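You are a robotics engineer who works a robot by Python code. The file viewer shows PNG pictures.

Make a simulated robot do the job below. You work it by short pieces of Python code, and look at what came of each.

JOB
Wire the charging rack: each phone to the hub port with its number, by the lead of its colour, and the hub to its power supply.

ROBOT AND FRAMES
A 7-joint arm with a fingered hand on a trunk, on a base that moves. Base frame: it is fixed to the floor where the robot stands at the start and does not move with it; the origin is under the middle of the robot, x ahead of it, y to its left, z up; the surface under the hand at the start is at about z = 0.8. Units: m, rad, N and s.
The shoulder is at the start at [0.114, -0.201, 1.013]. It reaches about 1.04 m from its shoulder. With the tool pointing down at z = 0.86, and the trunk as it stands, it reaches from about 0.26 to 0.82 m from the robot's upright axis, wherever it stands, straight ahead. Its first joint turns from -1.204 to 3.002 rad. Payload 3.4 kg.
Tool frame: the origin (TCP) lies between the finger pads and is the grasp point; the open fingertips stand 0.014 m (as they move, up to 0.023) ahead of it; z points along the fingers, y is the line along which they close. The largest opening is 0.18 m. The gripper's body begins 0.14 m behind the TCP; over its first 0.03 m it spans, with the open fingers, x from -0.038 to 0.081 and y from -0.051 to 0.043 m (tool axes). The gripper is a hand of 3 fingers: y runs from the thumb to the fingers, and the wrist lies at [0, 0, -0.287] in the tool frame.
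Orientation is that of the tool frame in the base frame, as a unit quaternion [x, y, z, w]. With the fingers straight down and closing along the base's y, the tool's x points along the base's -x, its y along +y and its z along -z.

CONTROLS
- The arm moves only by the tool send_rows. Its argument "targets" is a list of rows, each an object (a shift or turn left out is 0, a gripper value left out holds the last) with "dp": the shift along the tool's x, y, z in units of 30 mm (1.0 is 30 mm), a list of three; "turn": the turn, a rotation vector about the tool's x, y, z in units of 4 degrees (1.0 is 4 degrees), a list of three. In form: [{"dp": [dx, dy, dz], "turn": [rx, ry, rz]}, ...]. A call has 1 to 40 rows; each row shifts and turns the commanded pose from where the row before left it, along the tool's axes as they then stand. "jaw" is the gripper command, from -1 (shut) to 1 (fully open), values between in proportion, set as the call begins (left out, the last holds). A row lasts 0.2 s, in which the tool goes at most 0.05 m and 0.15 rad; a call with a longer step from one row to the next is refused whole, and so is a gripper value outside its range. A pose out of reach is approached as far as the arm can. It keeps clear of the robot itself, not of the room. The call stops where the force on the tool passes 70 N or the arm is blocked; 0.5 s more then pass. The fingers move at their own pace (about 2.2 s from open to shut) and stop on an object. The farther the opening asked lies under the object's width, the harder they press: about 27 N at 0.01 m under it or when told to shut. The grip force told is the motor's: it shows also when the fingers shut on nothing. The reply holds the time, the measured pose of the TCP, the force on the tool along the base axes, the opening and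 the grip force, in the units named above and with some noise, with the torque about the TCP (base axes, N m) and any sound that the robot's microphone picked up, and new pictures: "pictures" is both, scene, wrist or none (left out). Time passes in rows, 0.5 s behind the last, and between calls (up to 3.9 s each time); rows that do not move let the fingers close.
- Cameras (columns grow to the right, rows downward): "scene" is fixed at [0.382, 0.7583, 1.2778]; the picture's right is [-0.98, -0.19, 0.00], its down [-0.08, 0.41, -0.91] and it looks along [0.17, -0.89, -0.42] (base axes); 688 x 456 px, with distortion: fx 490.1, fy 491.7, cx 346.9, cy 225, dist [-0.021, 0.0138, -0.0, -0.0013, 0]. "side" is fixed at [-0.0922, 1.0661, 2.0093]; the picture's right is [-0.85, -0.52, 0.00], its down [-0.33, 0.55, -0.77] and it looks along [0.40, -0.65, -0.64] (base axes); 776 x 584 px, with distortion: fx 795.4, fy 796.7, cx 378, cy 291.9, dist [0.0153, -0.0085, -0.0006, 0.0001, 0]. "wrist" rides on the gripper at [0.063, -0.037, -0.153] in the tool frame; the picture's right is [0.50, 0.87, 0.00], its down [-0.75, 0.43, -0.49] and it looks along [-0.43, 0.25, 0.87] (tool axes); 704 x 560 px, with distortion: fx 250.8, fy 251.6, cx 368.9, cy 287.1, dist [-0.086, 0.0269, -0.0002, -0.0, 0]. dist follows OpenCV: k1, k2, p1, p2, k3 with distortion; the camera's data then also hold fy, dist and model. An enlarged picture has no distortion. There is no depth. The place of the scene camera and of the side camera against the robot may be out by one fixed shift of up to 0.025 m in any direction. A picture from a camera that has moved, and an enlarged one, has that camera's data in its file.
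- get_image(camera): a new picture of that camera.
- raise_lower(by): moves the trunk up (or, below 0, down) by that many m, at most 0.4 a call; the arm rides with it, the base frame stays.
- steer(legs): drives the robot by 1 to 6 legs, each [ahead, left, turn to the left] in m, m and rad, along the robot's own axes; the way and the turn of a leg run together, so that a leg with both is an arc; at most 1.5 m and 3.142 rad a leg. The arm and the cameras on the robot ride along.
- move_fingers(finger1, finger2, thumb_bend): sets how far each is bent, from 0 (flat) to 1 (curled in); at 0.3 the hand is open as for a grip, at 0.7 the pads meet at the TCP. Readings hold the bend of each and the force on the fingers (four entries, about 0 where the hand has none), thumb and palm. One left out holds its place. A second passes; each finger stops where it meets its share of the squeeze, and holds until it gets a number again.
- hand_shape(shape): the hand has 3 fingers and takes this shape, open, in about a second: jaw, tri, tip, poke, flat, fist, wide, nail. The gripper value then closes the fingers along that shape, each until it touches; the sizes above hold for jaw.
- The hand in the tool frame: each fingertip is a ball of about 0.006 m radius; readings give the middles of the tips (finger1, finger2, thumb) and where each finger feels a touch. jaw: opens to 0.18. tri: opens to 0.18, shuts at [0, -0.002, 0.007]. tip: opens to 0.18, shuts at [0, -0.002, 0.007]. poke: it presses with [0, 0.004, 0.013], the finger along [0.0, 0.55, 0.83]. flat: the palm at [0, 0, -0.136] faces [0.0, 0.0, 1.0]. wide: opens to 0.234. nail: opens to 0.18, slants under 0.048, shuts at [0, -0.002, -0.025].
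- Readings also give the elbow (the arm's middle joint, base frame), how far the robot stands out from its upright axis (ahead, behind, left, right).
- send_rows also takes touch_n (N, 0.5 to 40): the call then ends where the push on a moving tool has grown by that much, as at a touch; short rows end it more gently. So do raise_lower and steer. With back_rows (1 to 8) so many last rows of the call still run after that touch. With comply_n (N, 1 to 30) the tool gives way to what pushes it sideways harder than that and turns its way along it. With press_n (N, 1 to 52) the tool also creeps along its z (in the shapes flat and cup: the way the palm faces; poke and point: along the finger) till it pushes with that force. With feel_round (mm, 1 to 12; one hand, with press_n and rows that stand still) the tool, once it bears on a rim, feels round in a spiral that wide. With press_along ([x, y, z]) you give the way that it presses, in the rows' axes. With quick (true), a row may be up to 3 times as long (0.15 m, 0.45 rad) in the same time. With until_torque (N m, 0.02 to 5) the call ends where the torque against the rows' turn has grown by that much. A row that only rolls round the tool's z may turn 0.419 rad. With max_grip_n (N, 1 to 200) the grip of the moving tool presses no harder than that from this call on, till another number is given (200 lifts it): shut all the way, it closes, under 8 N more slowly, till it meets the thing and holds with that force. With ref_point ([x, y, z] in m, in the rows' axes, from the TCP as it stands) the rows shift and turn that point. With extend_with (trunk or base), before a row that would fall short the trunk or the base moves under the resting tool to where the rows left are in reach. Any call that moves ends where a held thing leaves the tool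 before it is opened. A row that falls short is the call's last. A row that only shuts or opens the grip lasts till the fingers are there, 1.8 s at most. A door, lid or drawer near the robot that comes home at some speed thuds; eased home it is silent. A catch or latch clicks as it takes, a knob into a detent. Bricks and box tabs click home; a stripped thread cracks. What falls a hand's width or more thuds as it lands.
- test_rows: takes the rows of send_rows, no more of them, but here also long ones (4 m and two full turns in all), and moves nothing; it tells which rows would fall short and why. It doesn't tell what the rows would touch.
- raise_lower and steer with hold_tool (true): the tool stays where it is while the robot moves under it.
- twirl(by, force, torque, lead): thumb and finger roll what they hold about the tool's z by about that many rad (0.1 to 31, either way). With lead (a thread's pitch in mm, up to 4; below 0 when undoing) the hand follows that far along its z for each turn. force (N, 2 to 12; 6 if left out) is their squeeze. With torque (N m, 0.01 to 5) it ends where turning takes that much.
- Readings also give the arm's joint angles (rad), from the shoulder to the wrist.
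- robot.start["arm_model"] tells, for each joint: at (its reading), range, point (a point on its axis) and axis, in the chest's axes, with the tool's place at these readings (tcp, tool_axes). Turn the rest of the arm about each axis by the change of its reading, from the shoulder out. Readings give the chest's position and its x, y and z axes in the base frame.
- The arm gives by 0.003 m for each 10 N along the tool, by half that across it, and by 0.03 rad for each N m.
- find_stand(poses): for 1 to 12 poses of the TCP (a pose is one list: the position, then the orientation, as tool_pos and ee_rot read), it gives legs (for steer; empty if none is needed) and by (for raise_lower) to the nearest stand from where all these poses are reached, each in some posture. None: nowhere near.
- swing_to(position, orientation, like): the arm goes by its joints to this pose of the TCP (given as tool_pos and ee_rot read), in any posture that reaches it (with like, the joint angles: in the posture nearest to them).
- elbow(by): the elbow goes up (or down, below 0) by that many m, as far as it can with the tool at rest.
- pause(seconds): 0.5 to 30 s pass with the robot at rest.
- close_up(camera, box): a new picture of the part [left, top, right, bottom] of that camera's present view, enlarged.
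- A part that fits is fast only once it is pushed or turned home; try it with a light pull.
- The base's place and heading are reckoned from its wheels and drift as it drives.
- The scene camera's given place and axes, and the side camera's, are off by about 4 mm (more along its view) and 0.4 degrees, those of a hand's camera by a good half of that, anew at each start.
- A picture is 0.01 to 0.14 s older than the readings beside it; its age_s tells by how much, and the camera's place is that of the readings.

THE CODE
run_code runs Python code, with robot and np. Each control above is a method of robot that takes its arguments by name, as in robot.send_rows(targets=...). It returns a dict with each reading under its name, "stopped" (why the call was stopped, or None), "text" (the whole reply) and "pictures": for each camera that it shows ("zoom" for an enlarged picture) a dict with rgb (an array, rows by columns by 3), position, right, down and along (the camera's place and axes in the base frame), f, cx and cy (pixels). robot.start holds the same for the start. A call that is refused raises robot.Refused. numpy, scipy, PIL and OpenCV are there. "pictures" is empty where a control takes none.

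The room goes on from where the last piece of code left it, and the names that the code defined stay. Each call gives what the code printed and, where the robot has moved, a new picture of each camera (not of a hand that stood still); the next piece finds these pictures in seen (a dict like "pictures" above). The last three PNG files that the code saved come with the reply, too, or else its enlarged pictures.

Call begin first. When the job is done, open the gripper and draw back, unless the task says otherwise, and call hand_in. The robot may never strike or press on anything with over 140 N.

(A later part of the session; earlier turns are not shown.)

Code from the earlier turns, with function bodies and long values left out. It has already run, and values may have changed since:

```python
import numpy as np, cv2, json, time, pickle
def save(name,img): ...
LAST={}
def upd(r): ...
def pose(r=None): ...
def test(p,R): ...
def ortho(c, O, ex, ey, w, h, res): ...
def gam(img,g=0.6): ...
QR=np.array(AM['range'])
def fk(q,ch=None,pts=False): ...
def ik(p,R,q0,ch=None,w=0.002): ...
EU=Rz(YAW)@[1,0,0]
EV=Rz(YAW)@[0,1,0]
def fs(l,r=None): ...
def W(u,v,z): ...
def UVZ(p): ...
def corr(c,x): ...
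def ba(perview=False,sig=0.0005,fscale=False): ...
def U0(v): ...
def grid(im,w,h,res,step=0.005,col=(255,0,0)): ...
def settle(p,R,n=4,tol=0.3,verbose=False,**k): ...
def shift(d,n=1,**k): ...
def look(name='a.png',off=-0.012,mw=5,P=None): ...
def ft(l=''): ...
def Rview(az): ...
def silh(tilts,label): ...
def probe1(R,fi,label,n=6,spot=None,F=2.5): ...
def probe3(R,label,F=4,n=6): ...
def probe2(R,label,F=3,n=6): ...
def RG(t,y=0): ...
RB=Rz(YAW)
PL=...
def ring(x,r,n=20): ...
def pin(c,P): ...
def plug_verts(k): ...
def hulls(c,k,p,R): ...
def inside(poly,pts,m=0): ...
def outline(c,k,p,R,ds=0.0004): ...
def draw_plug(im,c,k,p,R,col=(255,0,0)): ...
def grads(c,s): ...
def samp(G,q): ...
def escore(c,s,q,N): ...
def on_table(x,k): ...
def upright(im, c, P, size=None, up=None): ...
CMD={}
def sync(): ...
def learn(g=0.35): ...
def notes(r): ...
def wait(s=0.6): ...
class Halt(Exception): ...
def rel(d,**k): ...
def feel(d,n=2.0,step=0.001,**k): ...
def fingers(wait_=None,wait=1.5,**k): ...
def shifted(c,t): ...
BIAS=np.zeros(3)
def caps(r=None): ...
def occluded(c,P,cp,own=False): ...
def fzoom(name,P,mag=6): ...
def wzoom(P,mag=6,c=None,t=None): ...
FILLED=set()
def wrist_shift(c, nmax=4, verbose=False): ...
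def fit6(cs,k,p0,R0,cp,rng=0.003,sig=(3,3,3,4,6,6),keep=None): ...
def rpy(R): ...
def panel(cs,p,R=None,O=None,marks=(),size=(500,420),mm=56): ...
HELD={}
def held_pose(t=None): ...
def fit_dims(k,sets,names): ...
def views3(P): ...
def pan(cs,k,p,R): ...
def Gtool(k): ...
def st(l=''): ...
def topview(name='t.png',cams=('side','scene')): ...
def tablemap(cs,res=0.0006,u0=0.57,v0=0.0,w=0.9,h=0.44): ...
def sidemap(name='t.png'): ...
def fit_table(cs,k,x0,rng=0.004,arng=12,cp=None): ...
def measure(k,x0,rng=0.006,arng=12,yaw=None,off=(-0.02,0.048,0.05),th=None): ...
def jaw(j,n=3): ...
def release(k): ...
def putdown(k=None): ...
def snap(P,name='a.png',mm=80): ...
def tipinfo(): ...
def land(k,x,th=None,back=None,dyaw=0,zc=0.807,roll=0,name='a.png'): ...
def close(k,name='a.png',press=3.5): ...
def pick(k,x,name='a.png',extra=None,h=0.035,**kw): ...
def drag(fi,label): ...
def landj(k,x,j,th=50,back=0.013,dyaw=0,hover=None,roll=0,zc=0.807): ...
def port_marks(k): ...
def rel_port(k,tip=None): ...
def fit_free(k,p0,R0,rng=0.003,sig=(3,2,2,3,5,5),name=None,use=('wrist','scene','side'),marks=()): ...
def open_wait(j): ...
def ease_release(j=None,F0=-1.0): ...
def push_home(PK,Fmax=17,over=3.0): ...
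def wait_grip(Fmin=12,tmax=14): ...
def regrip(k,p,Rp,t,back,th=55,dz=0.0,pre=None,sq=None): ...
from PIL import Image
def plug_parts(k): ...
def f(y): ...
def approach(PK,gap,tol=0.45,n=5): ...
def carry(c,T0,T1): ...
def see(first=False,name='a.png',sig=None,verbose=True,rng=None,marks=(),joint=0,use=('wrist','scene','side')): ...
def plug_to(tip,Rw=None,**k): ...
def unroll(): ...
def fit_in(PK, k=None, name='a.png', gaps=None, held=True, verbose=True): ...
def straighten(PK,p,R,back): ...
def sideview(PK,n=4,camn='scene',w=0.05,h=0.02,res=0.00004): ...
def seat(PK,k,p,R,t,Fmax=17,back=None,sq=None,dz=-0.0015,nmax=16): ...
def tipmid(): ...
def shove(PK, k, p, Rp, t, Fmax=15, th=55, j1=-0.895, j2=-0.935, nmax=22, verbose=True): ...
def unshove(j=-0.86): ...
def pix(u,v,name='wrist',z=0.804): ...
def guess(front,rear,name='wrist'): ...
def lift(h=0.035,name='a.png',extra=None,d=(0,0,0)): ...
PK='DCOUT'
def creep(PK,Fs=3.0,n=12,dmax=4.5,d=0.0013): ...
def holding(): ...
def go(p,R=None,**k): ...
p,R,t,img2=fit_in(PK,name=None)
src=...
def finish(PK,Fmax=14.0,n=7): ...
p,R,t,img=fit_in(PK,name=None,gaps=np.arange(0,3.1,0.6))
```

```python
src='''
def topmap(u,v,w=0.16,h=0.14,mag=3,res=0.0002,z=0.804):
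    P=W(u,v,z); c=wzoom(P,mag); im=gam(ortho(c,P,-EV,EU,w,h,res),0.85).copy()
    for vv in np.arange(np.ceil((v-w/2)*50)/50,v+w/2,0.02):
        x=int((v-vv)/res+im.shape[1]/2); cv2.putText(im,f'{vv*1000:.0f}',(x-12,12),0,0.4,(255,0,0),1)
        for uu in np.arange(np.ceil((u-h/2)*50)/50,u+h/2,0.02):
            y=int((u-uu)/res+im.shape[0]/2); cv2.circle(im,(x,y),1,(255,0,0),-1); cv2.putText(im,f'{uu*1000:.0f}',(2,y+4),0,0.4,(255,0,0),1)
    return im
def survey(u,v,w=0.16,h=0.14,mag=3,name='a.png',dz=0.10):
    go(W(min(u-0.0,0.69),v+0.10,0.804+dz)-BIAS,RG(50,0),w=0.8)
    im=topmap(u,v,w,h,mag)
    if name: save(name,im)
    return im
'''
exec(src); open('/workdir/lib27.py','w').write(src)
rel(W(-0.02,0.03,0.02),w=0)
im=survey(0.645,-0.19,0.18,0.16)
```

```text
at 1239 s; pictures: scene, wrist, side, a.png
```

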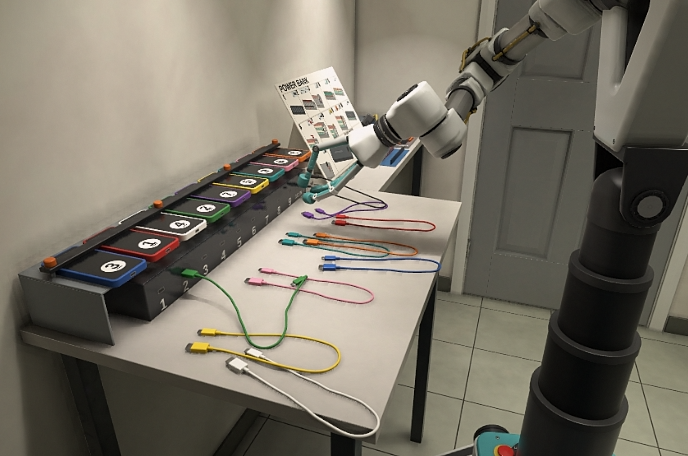

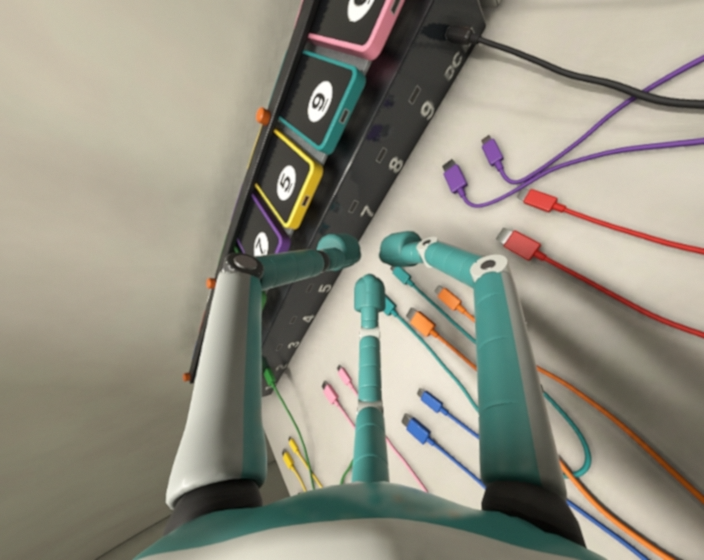

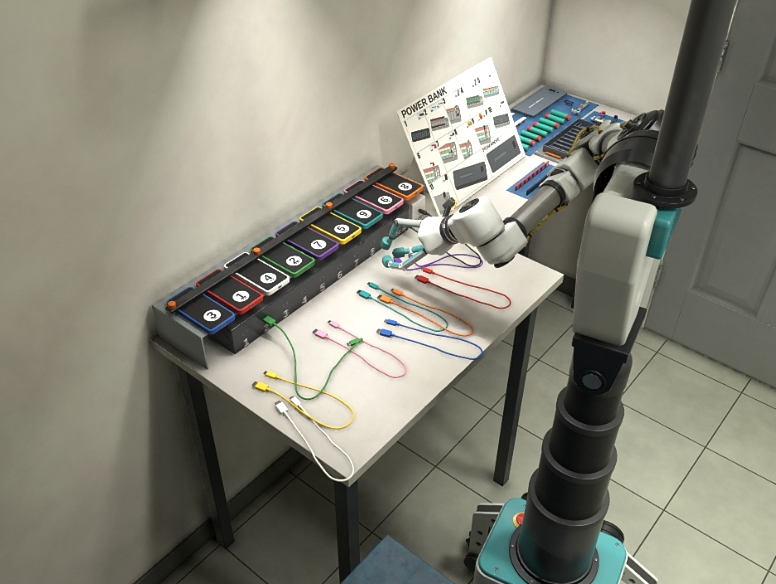

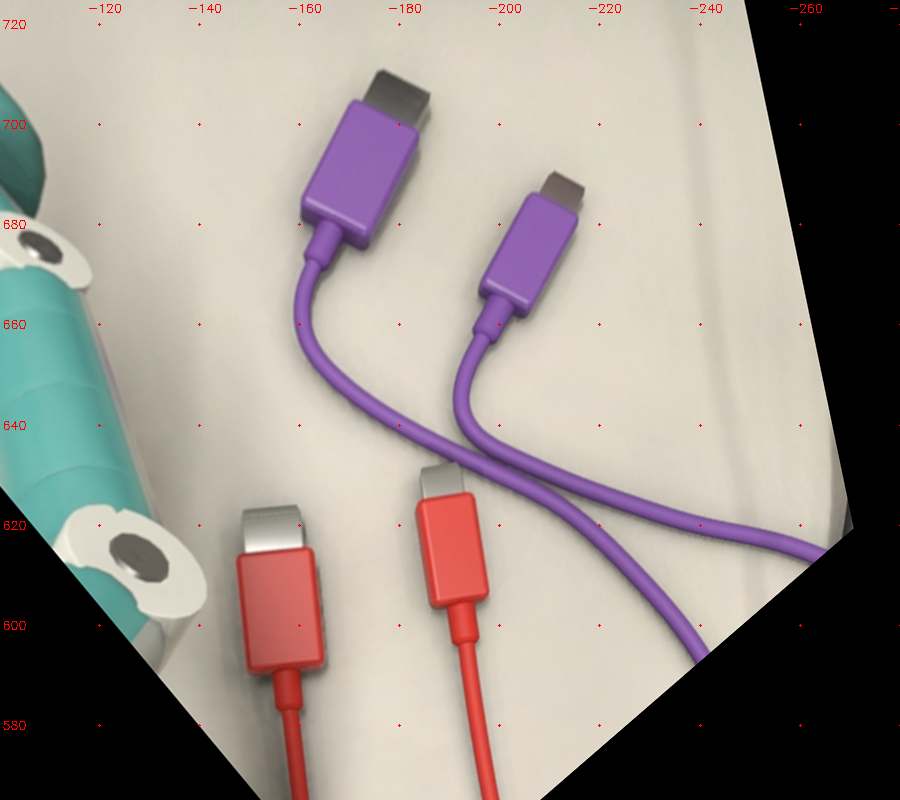

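```python
src='''
PICK={'A':dict(j=-0.795,sq=-0.86,back=0.0195),'C':dict(j=-0.84,sq=-0.895,back=0.0175),'D':dict(j=-0.862,sq=-0.935,back=0.0195)}
def take(k,x0,h=0.025,th=53,smin=0.42,emax=2.8,pre=0.001,meas=True,**kw):
    g={**PICK[k],**kw}; im=None
    if meas:
        x,s,im=measure(k,x0,th=th)
        if s<smin: save('a.png',im); raise Halt('poor fit')
    else: x=np.array(x0,float)
    e=landj(k,x,g['j'],back=g['back'],th=th)
    if e[2]>emax: snap(HELD['Gw']); raise Halt('landed high')
    rel([0,0,-pre],lrn=False); jaw(g['sq'],4); st('  sq '+tipinfo())
    try: return lift(h,extra=im)
    except Halt: snap(HELD['Gw']); raise
'''
exec(src); open('/workdir/lib28.py','w').write(src)
out=take('A',[0.614,-0.155,5])
```

```text
fit A [ 613.3 -154.8    5.8] 0.64
  landed [-0.5 -0.7 -0.2] x [ 14. -14.] h [6.  6.1]
  touch p [ 592.3 -157.6  816.8] F [0.9 0.4 3. ] b [0.66, 0.66, 0.66] ff [2.3, 1.9, 0.1] touch [[11.0, 10.6, 11.7], [-10.6, 9.9, 12.5], None]
!! stopped in row 4: the held thing left the tool; the commanded pose is now the measured one
  sq x [ 13.2 -13.5] h [7.9 7.4] p [ 593.1 -157.7  816.7] F [0.3 0.3 1.2] b [0.66, 0.66, 0.67] ff [2.9, 2.9, 0.0] touch [[10.6, 7.8, 11.0], [-8.2, 7.9, 10.6], None]
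  lifted p [ 591.9 -157.7  839.1] F [-0.1  0.1 -0.4] b [0.67, 0.67, 0.67] ff [7.0, 7.0, 0.0] touch [[8.1, 6.3, 7.2], [-7.2, 6.2, 7.2], None]
  t [0.8 0.3 0.5] 4 tip [ 625.42 -152.44  826.18] rpy [0.2 1.1 6.5] slip [1.5 1.3 0.6] [0.54, 0.64, 0.6]
  grip in plug frame [-21.6  -1.1   2.3]
at 1260 s; pictures: scene, wrist, side, a.png
```

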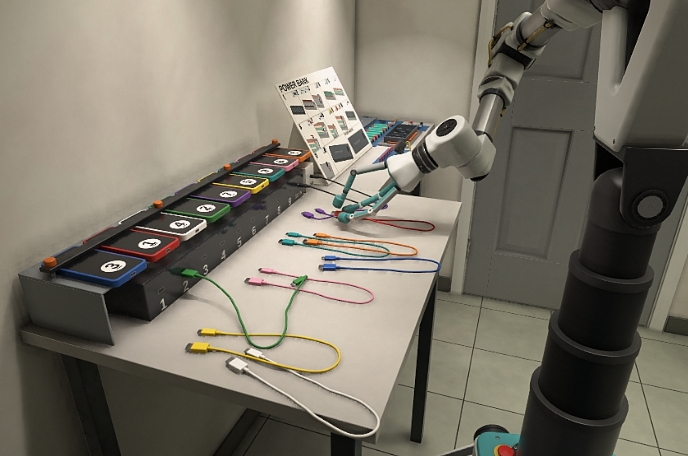

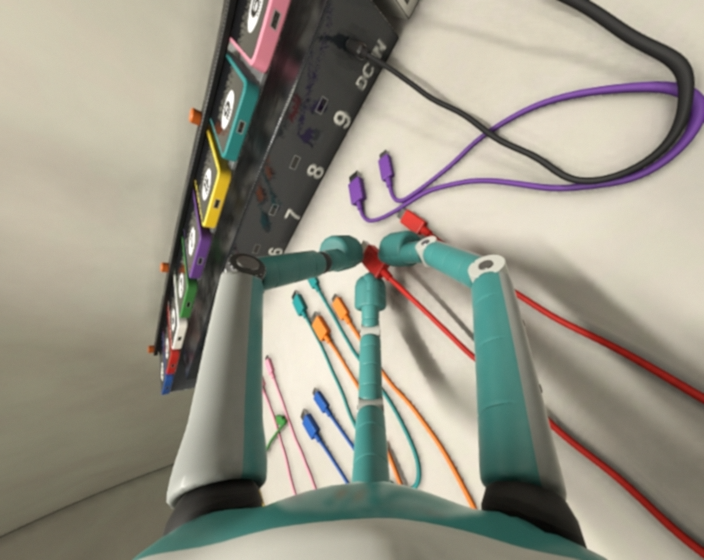

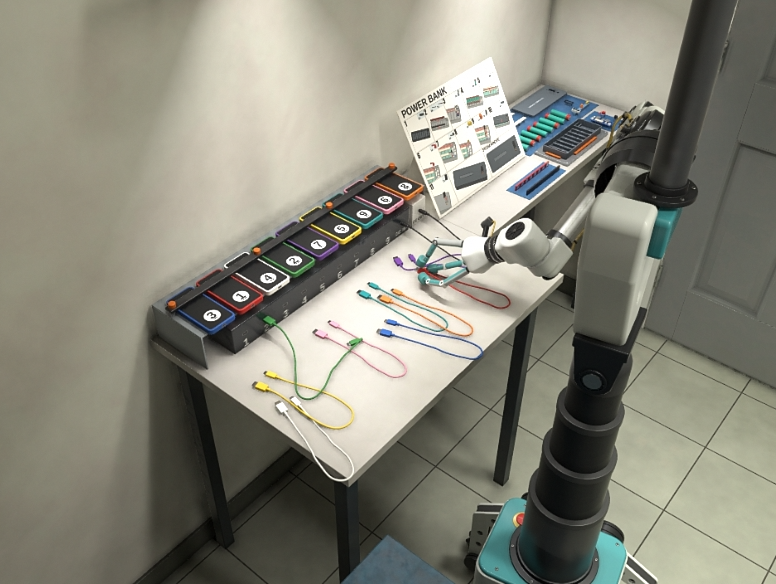

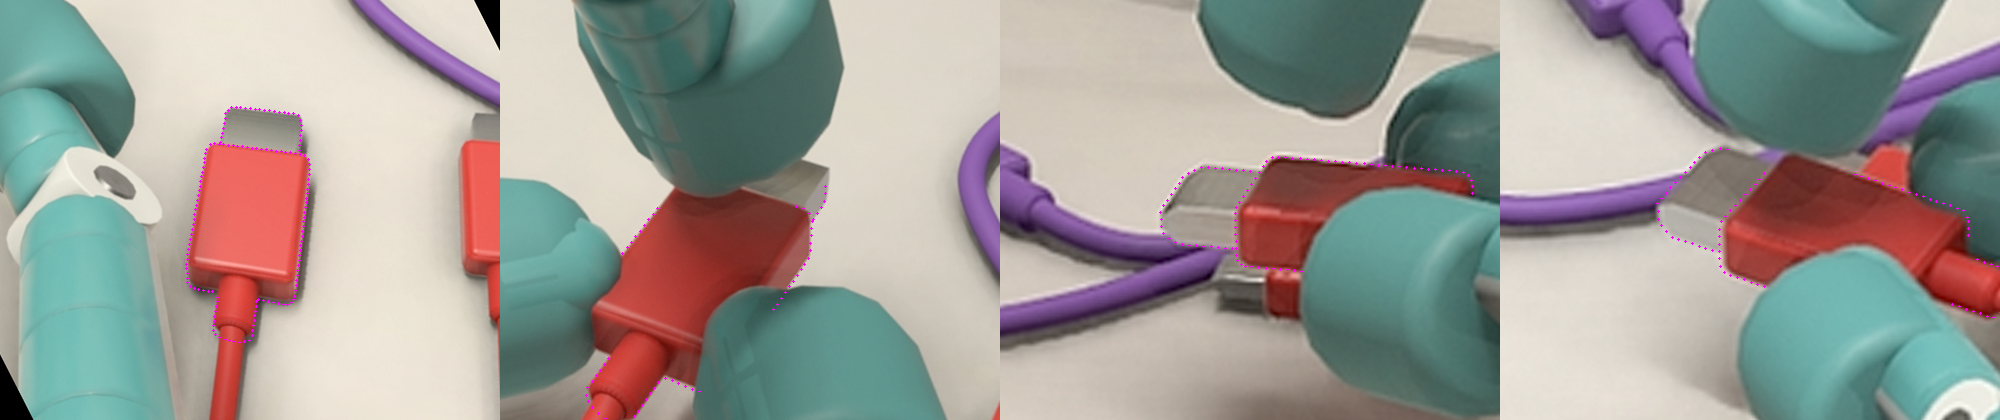

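```python
R=CMD['R']
for P in (W(0.60,-0.18,1.05),W(0.60,-0.18,1.29),W(0.58,0.0,1.29),W(0.52,0.2,1.29),W(0.46,0.2,1.2),W(0.46,0.2,1.1)):
    print(np.round(UVZ(P),3),test(P,R).split('\n')[0])
q=np.array(LAST['joint angles'])
for P in (W(0.60,-0.18,1.05),W(0.60,-0.18,1.29),W(0.58,0.0,1.29),W(0.52,0.2,1.29),W(0.46,0.2,1.2)):
    q,e=ik(P,R,q); a,b,pts=fk(q,pts=True); print(np.round(q,2),round(e,4),np.round(pts[3],2),np.round(pts[5],2))
print(QR.T,LAST['joint angles'],LAST['elbow'])
Image.new('RGB',(8,8)).save('t.png')
```

```text
[ 0.6  -0.18  1.05] would fall short: row 3 (row 3: joint 4 at its end (1 is at the shoulder); short by 0.071 m and 0.0 rad; the last pose is in reach with the trunk moved by 0.05 m; with extend_with the robot looks for a place from which the rows are in reach)
[ 0.6  -0.18  1.29] would fall short: row 2, 3, 4, 5 (row 2: joint 4 at its end (1 is at the shoulder); short by 0.044 m and 0.0 rad; another posture of the arm reaches the last pose; with extend_with the robot looks for a place from which the rows are in reach)
[0.58 0.   1.29] would fall short: row 2, 3, 4, 5 (row 2: joint 4 at its end (1 is at the shoulder); short by 0.054 m and 0.0 rad; another posture of the arm reaches the last pose; with extend_with the robot looks for a place from which the rows are in reach)
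[0.52 0.2  1.29] would fall short: row 3, 4, 5, 6 (row 3: the arm would meet the robot's body; short by 0.072 m and 0.0 rad; another posture of the arm reaches the last pose; with extend_with the robot looks for a place from which the rows are in reach)
[0.46 0.2  1.2 ] would fall short: row 5, 6 (row 5: the arm would meet the robot's body; short by 0.036 m and 0.0 rad; another posture of the arm reaches the last pose; with extend_with the robot looks for a place from which the rows are in reach)
[0.46 0.2  1.1 ] would fall short: row 5 (row 5: the arm would meet the robot's body; short by 0.019 m and 0.0 rad; another posture of the arm reaches the last pose; with extend_with the robot looks for a place from which the rows are in reach)
[-0.6   2.57 -0.46  2.51 -0.46 -0.99 -0.25] 0.0128 [ 0.33 -0.39  1.56] [ 0.35 -0.27  1.22]
[ 0.31  2.57 -0.57  2.51  0.04 -0.2  -0.76] 0.0482 [ 0.06 -0.41  1.62] [ 0.35 -0.31  1.44]
[-1.15  2.36  1.66  2.51  1.23 -1.8  -1.37] 0.0406 [ 0.39 -0.42  1.44] [ 0.38 -0.05  1.49]
[-0.97  2.57  1.5   2.51  1.22 -1.52 -1.14] 0.0899 [ 0.4  -0.35  1.5 ] [0.35 0.01 1.48]
[-1.15  2.57  1.5   2.51  1.18 -1.5  -1.15] 0.1346 [ 0.43 -0.35  1.45] [0.37 0.01 1.44]
[[-1.1519 -0.4014 -2.5656  0.0349 -2.8623 -2.0071 -3.002 ]
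 [ 2.9671  2.5656  2.5656  2.5133  2.8623  2.0071  3.002 ]] [0.438, 1.22, -1.532, 2.18, -0.515, -1.107, -1.236] [0.2045, -0.5287, 1.1728]
at 1260 s; pictures: scene, wrist, side, t.png
```

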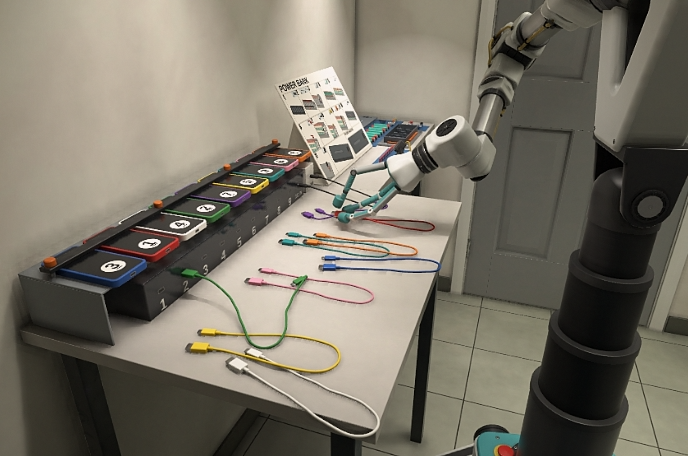

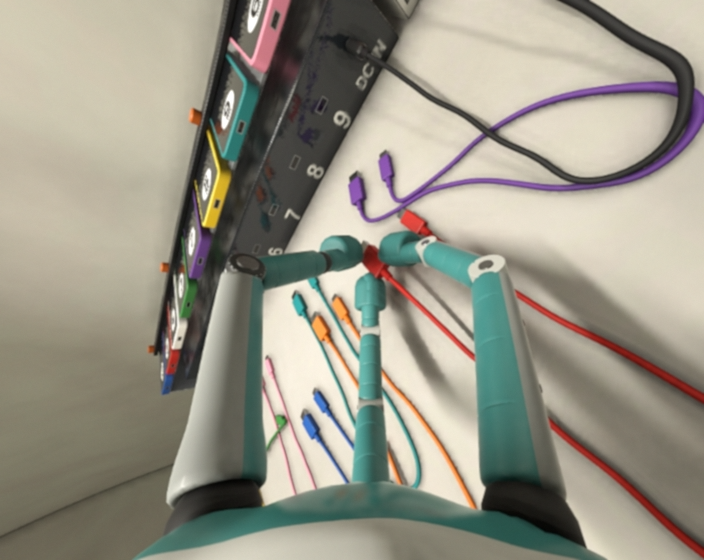

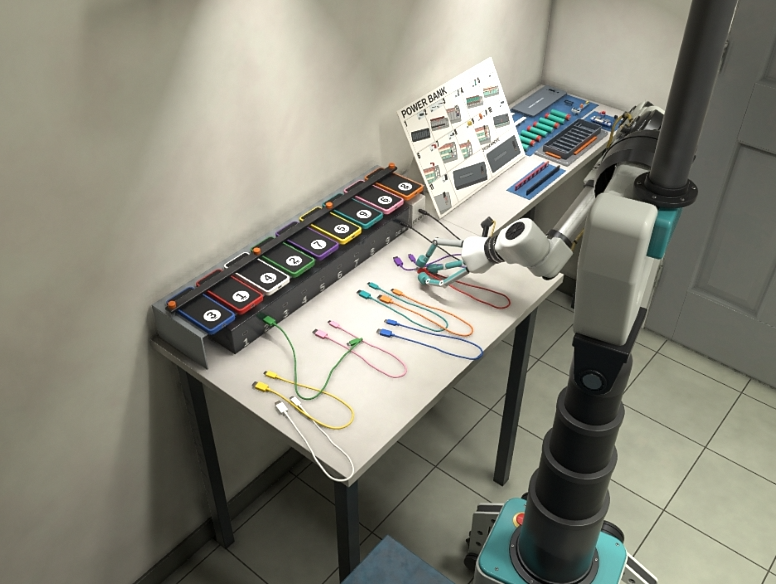

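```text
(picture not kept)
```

```python
R=RG(53,0)
for P in (W(0.67,-0.13,0.96),W(0.68,-0.05,1.0),W(0.68,0.05,1.0),W(0.67,0.05,0.85)):
    print(np.round(UVZ(P),3),test(P,R).split('\n')[0][:150])
rel([0,0,0.04],w=0)
go(W(0.66,-0.13,0.95),R,w=0)
go(W(0.68,-0.05,0.99),R,w=0)
go(W(0.68,0.05,0.99),R); st()
plug_to(W(0.715,0.05,0.83),RB); st()
sidemap()
```

```text
[ 0.67 -0.13  0.96] every row is in reach
[ 0.68 -0.05  1.  ] every row is in reach
[0.68 0.05 1.  ] every row is in reach
[0.67 0.05 0.85] every row is in reach
 p [677.7  49.  990.5] F [ 0.   0.  -0.1] b [0.67, 0.67, 0.67] ff [12.5, 12.5, 0.0] touch [[8.0, 5.5, 6.7], [-8.2, 6.9, 6.8], None]
 p [681.6  47.7 842.9] F [-0.1 -0.2  0. ] b [0.67, 0.67, 0.67] ff [14.0, 13.8, 0.0] touch [[8.3, 5.3, 7.4], [-7.8, 6.1, 7.0], None]
at 1271 s; pictures: scene, wrist, side, t.png
```

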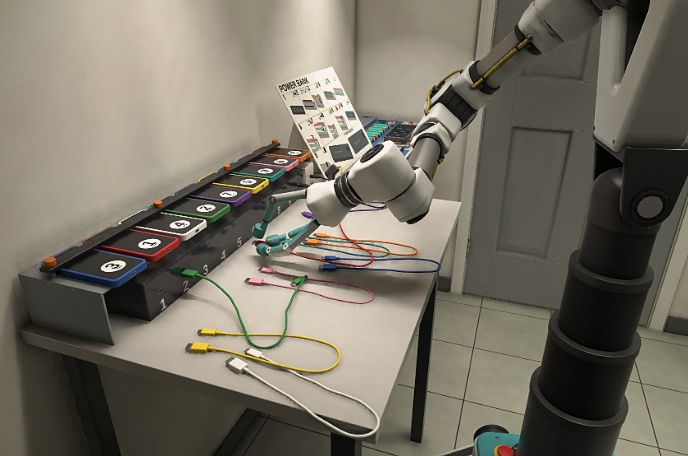

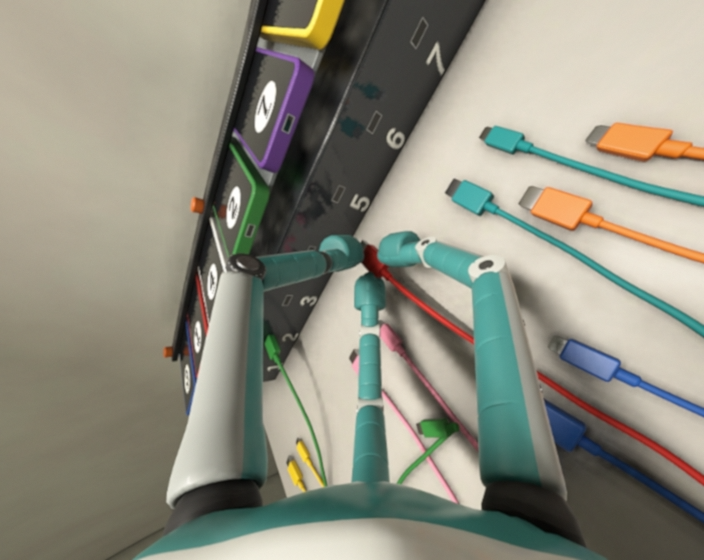

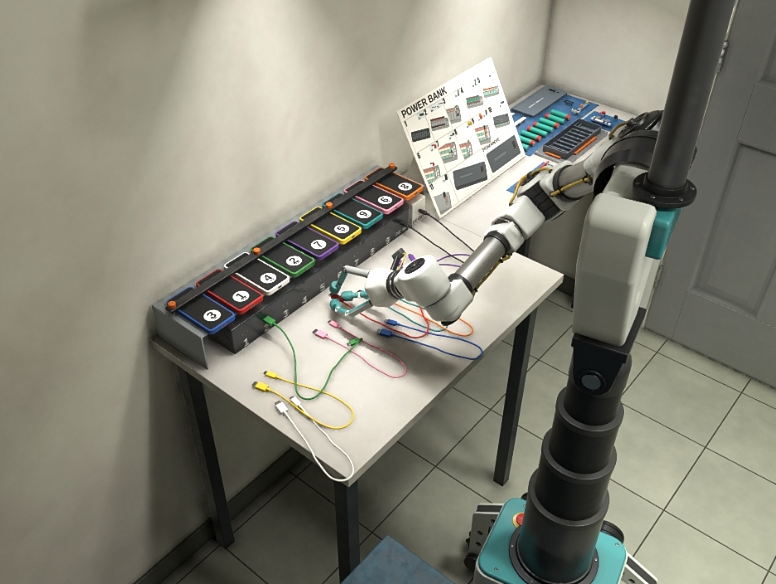

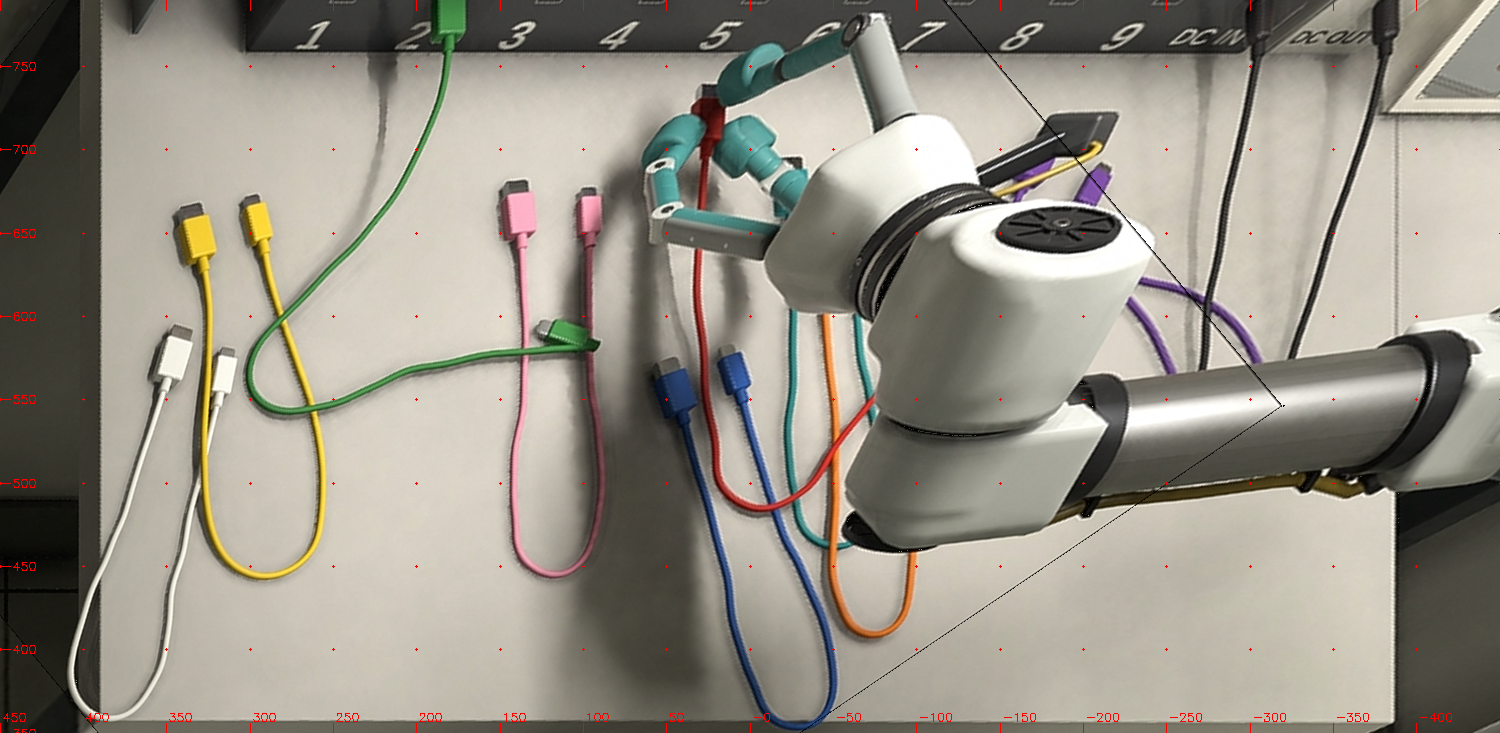

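```python
src='''
def putdown(k=None):
    k=k or HELD['k']
    p,R=held_pose(); dz=p[2]-0.804
    if dz>0.012: rel([0,0,-(dz-0.010)],step=0.006)
    feel([0,0,-0.022],1.5); st('  down')
    ok=open_wait({'A':-0.76,'C':-0.80,'D':-0.82}[k]); HELD.clear(); st('  open')
    rel([0,0,0.012],step=0.003,w=0,soft=True); rel([0,0,0.04],step=0.01,soft=True)
'''
exec(src); open('/workdir/lib29.py','w').write(src)
putdown()
im=survey(0.63,-0.14,0.20,0.16)
```

```text
down p [681.   49.2 815.3] F [0.3 0.3 0.8] b [0.67, 0.67, 0.67] ff [16.9, 16.4, 0.0] touch [[8.5, 6.5, 7.1], [-7.7, 6.2, 6.7], None]
  open p [680.7  49.3 817.9] F [ 0.  -0.   5.3] b [0.65, 0.65, 0.65] ff [2.9, 2.1, 0.0] touch [[17.0, 14.2, 11.7], [-17.5, 14.3, 11.1], None]
at 1291 s; pictures: scene, wrist, side, a.png
```

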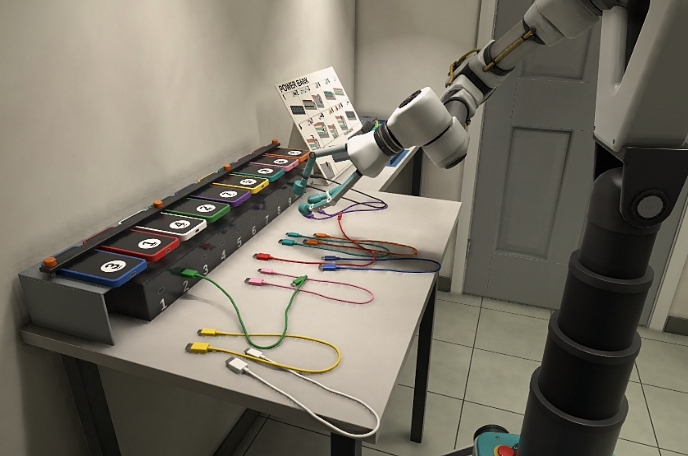

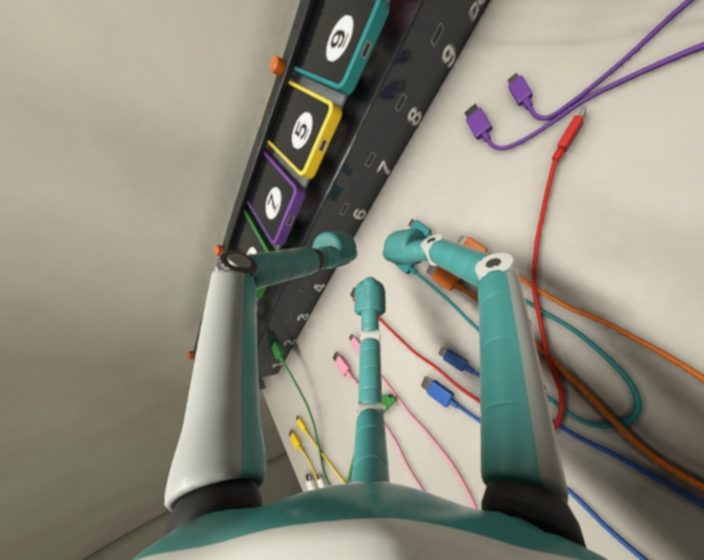

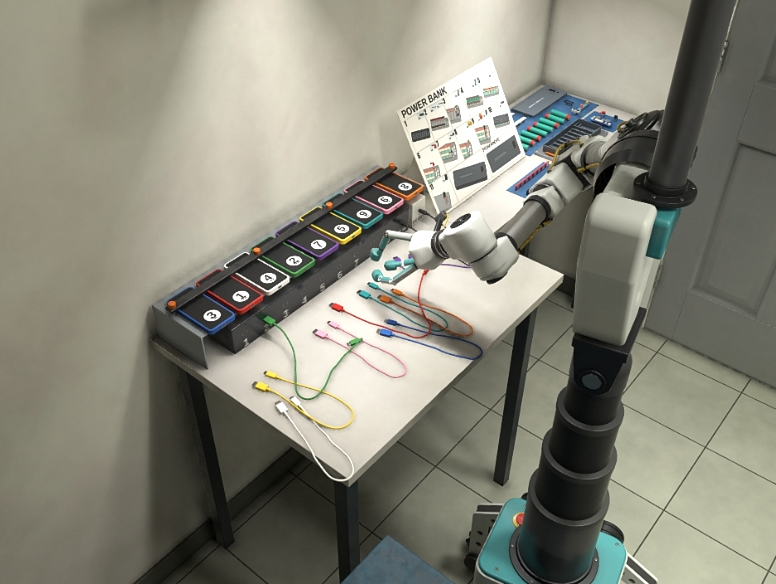

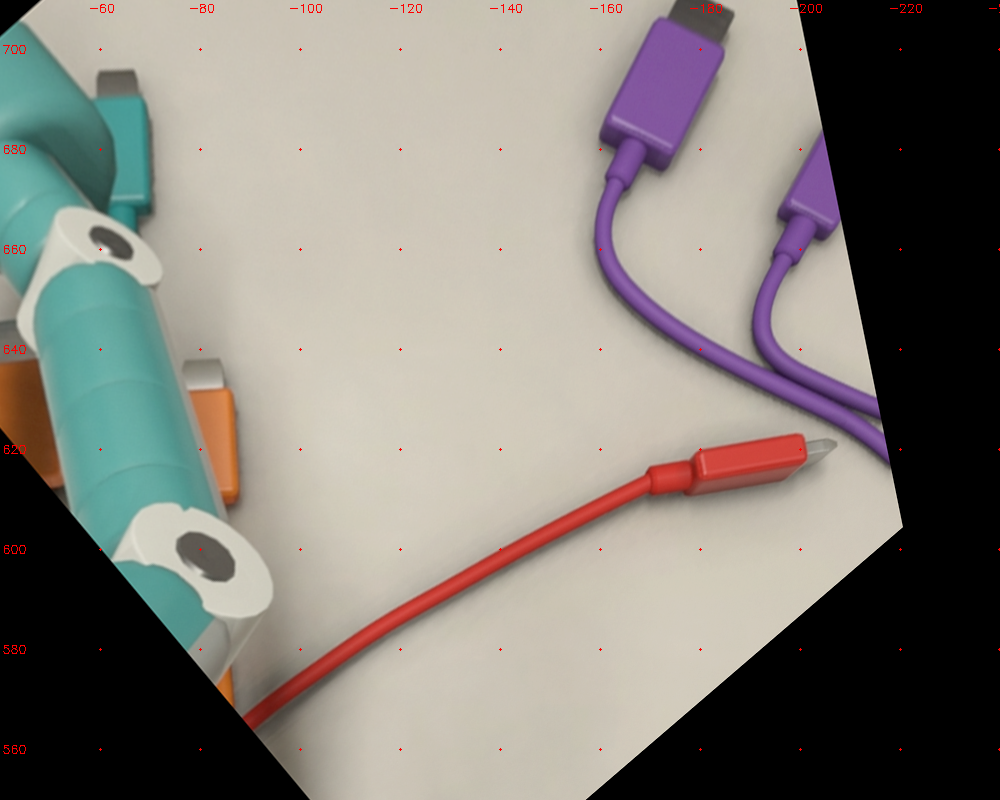

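```python
go(W(0.66,0.10,0.90),RG(53,0),w=0)
x,s,im=measure('C',[0.668,0.101,3],th=53)
e=landj('C',x,-0.845,back=0.015,th=53)
rel([0,0,-0.001],lrn=False); st('pre '+tipinfo())
jaw(-0.885,2); st('sq '+tipinfo())
snap(HELD['Gw'],mm=60)
```

```text
fit C [669.8  99.2   2.2] 0.58
  landed [-1.2  0.5  0.2] x [ 11.8 -11.5] h [6.6 6.3]
  touch p [651.6  99.  816.3] F [0.3 0.4 1.9] b [0.67, 0.67, 0.67] ff [1.8, 1.3, 0.0] touch [[12.1, 11.1, 9.7], [-10.5, 11.7, 10.1], None]
pre x [ 12.2 -11.5] h [6.9 7.4] p [652.2  99.6 815.8] F [-1.2 -0.5  4.2] b [0.67, 0.67, 0.67] ff [2.7, 2.7, 0.1] touch [[12.2, 10.4, 10.6], [-11.5, 11.4, 10.0], None]
sq x [ 11.4 -11.4] h [6.9 6.9] p [652.4 100.2 816.1] F [-0.3 -0.1  2. ] b [0.67, 0.67, 0.67] ff [2.1, 2.4, 0.1] touch [[9.1, 7.8, 10.0], [-9.9, 8.7, 11.0], None]
at 1307 s; pictures: scene, wrist, side, a.png
```

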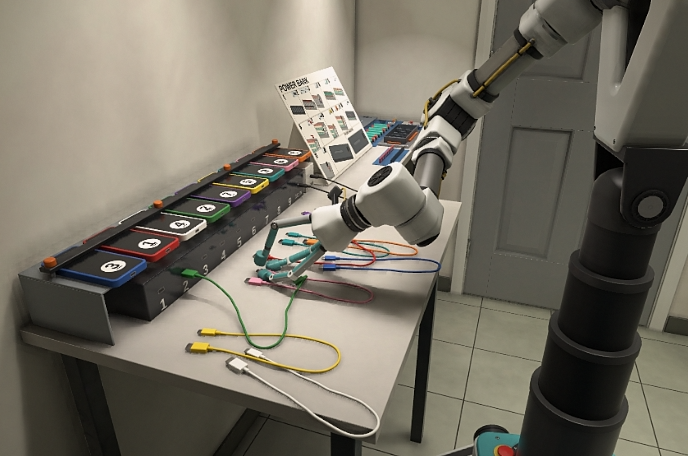

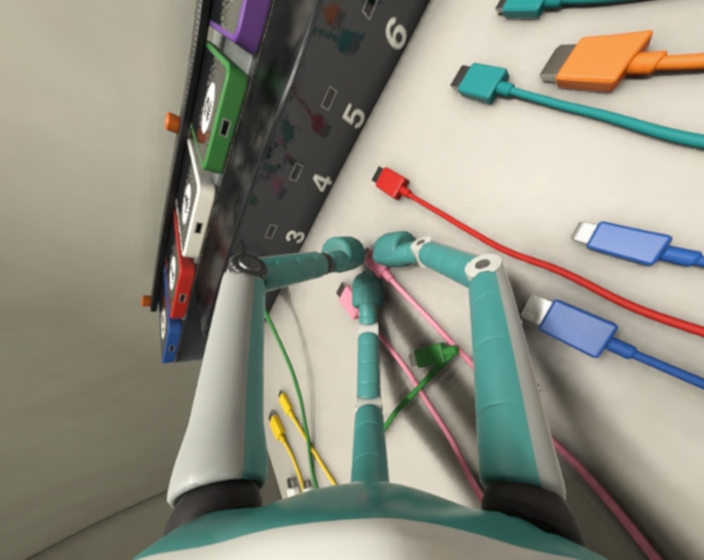

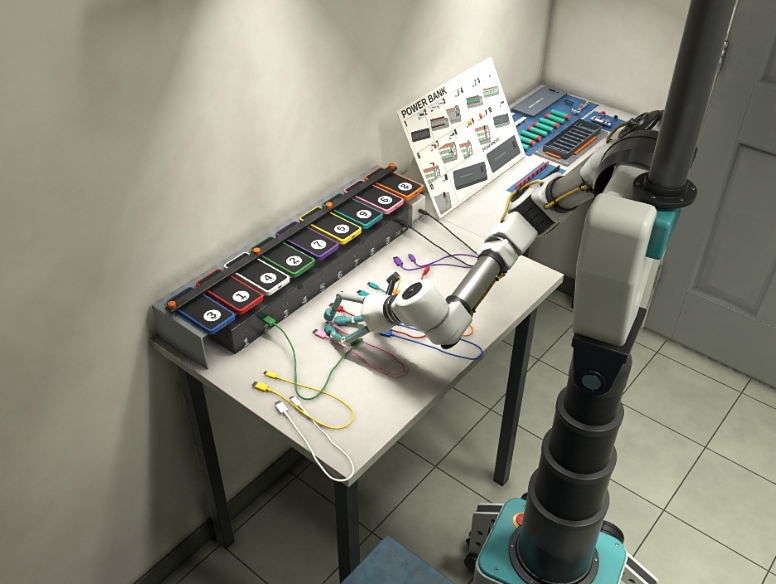

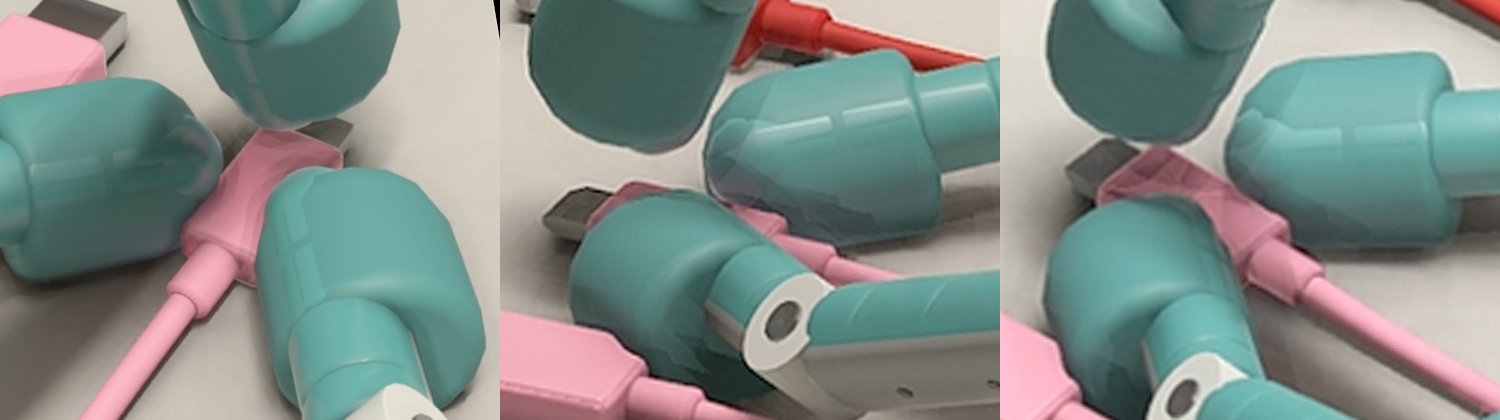

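```python
wait(1.0); st('w '+tipinfo())
jaw(-0.90,2); st('sq '+tipinfo())
for i in range(4):
    rel([0,0,0.0012],lrn=False,w=0.5); st(' up '+tipinfo())
rel([0,0,0.012],step=0.003); st(' up '+tipinfo())
snap(HELD['Gw']+[0,0,0.012],mm=60)
```

```text
w x [ 11.4 -11.4] h [7.4 7.4] p [652.4 100.  816.6] F [ 0.5 -0.   3.6] b [0.67, 0.67, 0.67] ff [2.8, 2.1, 0.1] touch [[9.2, 9.1, 11.3], [-8.0, 7.9, 10.1], None]
sq x [ 10.9 -10.8] h [6.6 7.3] p [652.1 100.1 815.8] F [ 0.5 -0.   1.7] b [0.67, 0.67, 0.68] ff [1.9, 2.0, 0.0] touch [[7.0, 6.3, 10.4], [-6.5, 7.2, 9.8], None]
 up x [ 11.  -10.1] h [8.9 8.4] p [653.3  99.4 817.5] F [ 1.  -0.3  1.3] b [0.67, 0.67, 0.68] ff [3.2, 2.9, 0.1] touch [[6.2, 6.8, 8.2], [-6.6, 6.9, 7.8], None]
 up x [  9.5 -10.1] h [8.  8.7] p [651.7 100.3 817.8] F [0.1 0.1 0.4] b [0.68, 0.67, 0.68] ff [3.6, 3.4, 0.0] touch [[6.1, 6.9, 9.3], [-6.2, 6.3, 9.6], None]
 up x [ 7.9 -9.4] h [10.4 11. ] p [653.7 101.1 819. ] F [0.1 0.8 1.5] b [0.69, 0.68, 0.68] ff [2.7, 4.4, 0.0] touch [[4.9, 5.6, 9.0], [-6.9, 8.5, 11.9], None]
 up x [ 9.3 -8.4] h [11.6 11.2] p [652.5  99.  820.6] F [-0.6  0.5  1.6] b [0.68, 0.68, 0.68] ff [2.2, 3.4, 0.0] touch [[5.9, 6.5, 9.5], [-6.5, 8.6, 12.5], None]
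 up x [ 9.3 -8.8] h [23.7 24.2] p [652.7  98.6 832.7] F [-0.1  0.  -0.1] b [0.68, 0.68, 0.68] ff [1.3, 1.3, 0.0] touch [[3.8, 7.0, 8.1], [-7.0, 8.0, 13.9], None]
at 1317 s; pictures: scene, wrist, side, a.png
```

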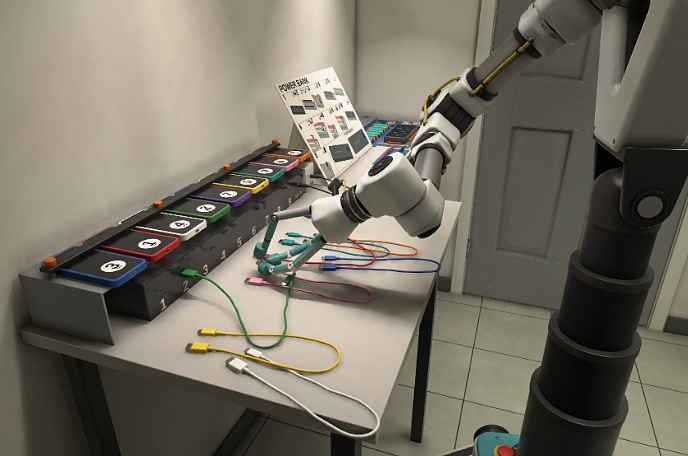

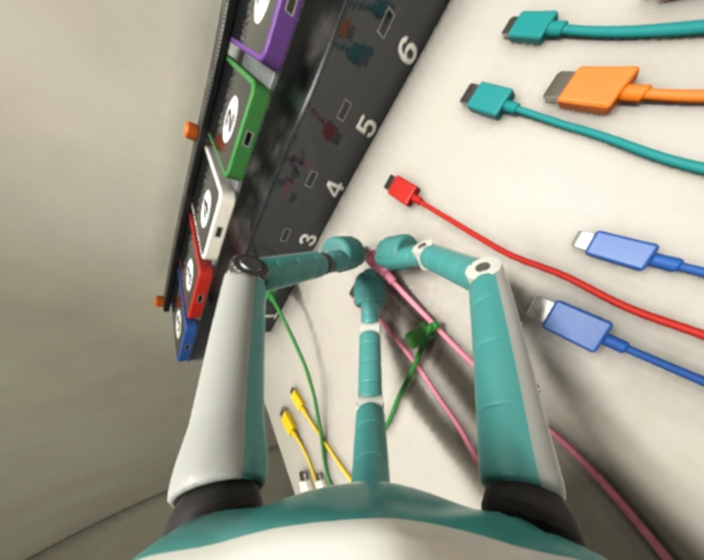

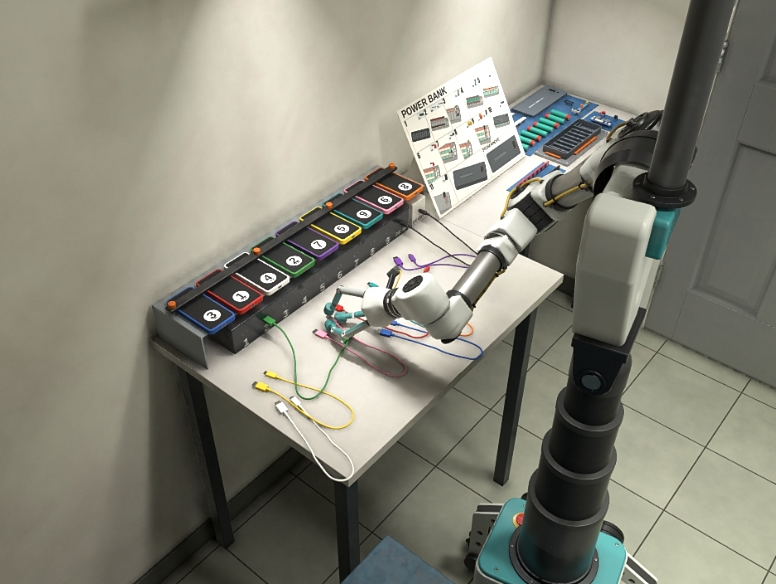

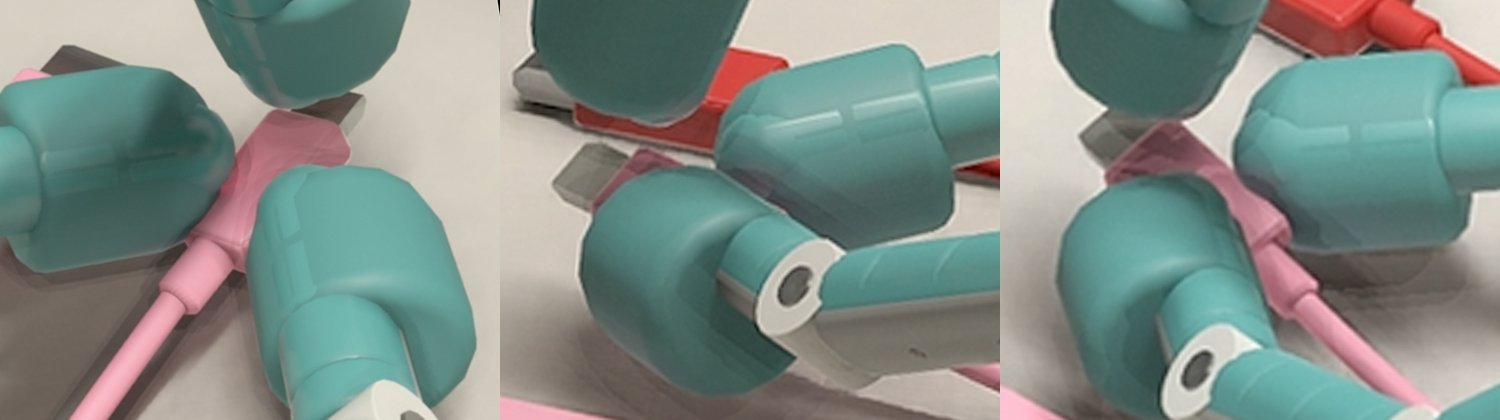

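```python
feel([0,0,-0.018],1.5); st('down')
open_wait(-0.80); HELD.clear()
rel([0,0,0.012],step=0.003,w=0); rel([0,0,0.05],step=0.01)
go(W(0.62,0.10,0.93),RG(25,0))
r=upd(robot.hand_shape(shape='nail')); print(r['fingertips'],r['grip_width'])
for j in (-0.5,-0.6,-0.7,-0.76,-0.82,-0.86,-0.9,-0.95):
    jaw(j); wait(0.5); T=np.mean([wait(0.5)['fingertips'] for i in range(3)],0); print(j,LAST['grip_width'],np.round(T*1000,1).tolist(),LAST['bend'])
jaw(-0.84); wait(0.5)
p,R=pose(); P=p+R@[0,0,-0.04]
save('a.png',panel([wzoom(P,2.5),fzoom('scene',P,4),fzoom('side',P,5)],P,mm=150,size=(660,560)))
```

```text
down p [653.4 100.3 822. ] F [-0.2 -0.6  1.6] b [0.68, 0.68, 0.68] ff [2.6, 0.0, 0.1] touch [[8.8, 8.3, 13.7], None, None]
[[0.083, 0.0487, 0.0073], [-0.0837, 0.0481, 0.0076], [0.0004, -0.0963, 0.008]] 0.178
-0.5 0.0447 [[24.8, 15.1, -25.3], [-24.9, 14.3, -24.3], [0.0, -29.1, -24.7]] [0.65, 0.64, 0.48]
-0.6 0.0359 [[20.5, 12.0, -24.0], [-21.4, 12.3, -24.7], [0.3, -24.5, -24.8]] [0.67, 0.67, 0.48]
-0.7 0.0267 [[17.6, 10.7, -24.1], [-16.8, 10.3, -25.6], [-0.6, -19.6, -23.8]] [0.7, 0.7, 0.48]
-0.76 0.0219 [[14.5, 7.3, -24.9], [-14.8, 9.0, -24.1], [0.2, -16.6, -24.7]] [0.71, 0.71, 0.48]
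-0.82 0.0163 [[13.2, 7.4, -25.3], [-11.5, 6.4, -24.9], [0.0, -14.5, -24.7]] [0.72, 0.72, 0.48]
-0.86 0.0126 [[10.7, 6.4, -25.3], [-10.6, 6.4, -24.6], [0.0, -12.5, -24.6]] [0.72, 0.72, 0.48]
-0.9 0.0077 [[8.7, 5.4, -24.1], [-8.8, 4.9, -24.6], [0.6, -11.2, -24.1]] [0.73, 0.73, 0.48]
-0.95 0.0044 [[7.9, 4.4, -25.2], [-7.7, 5.2, -25.3], [-0.7, -7.7, -24.9]] [0.73, 0.73, 0.48]
at 1360 s; pictures: scene, wrist, side, a.png
```

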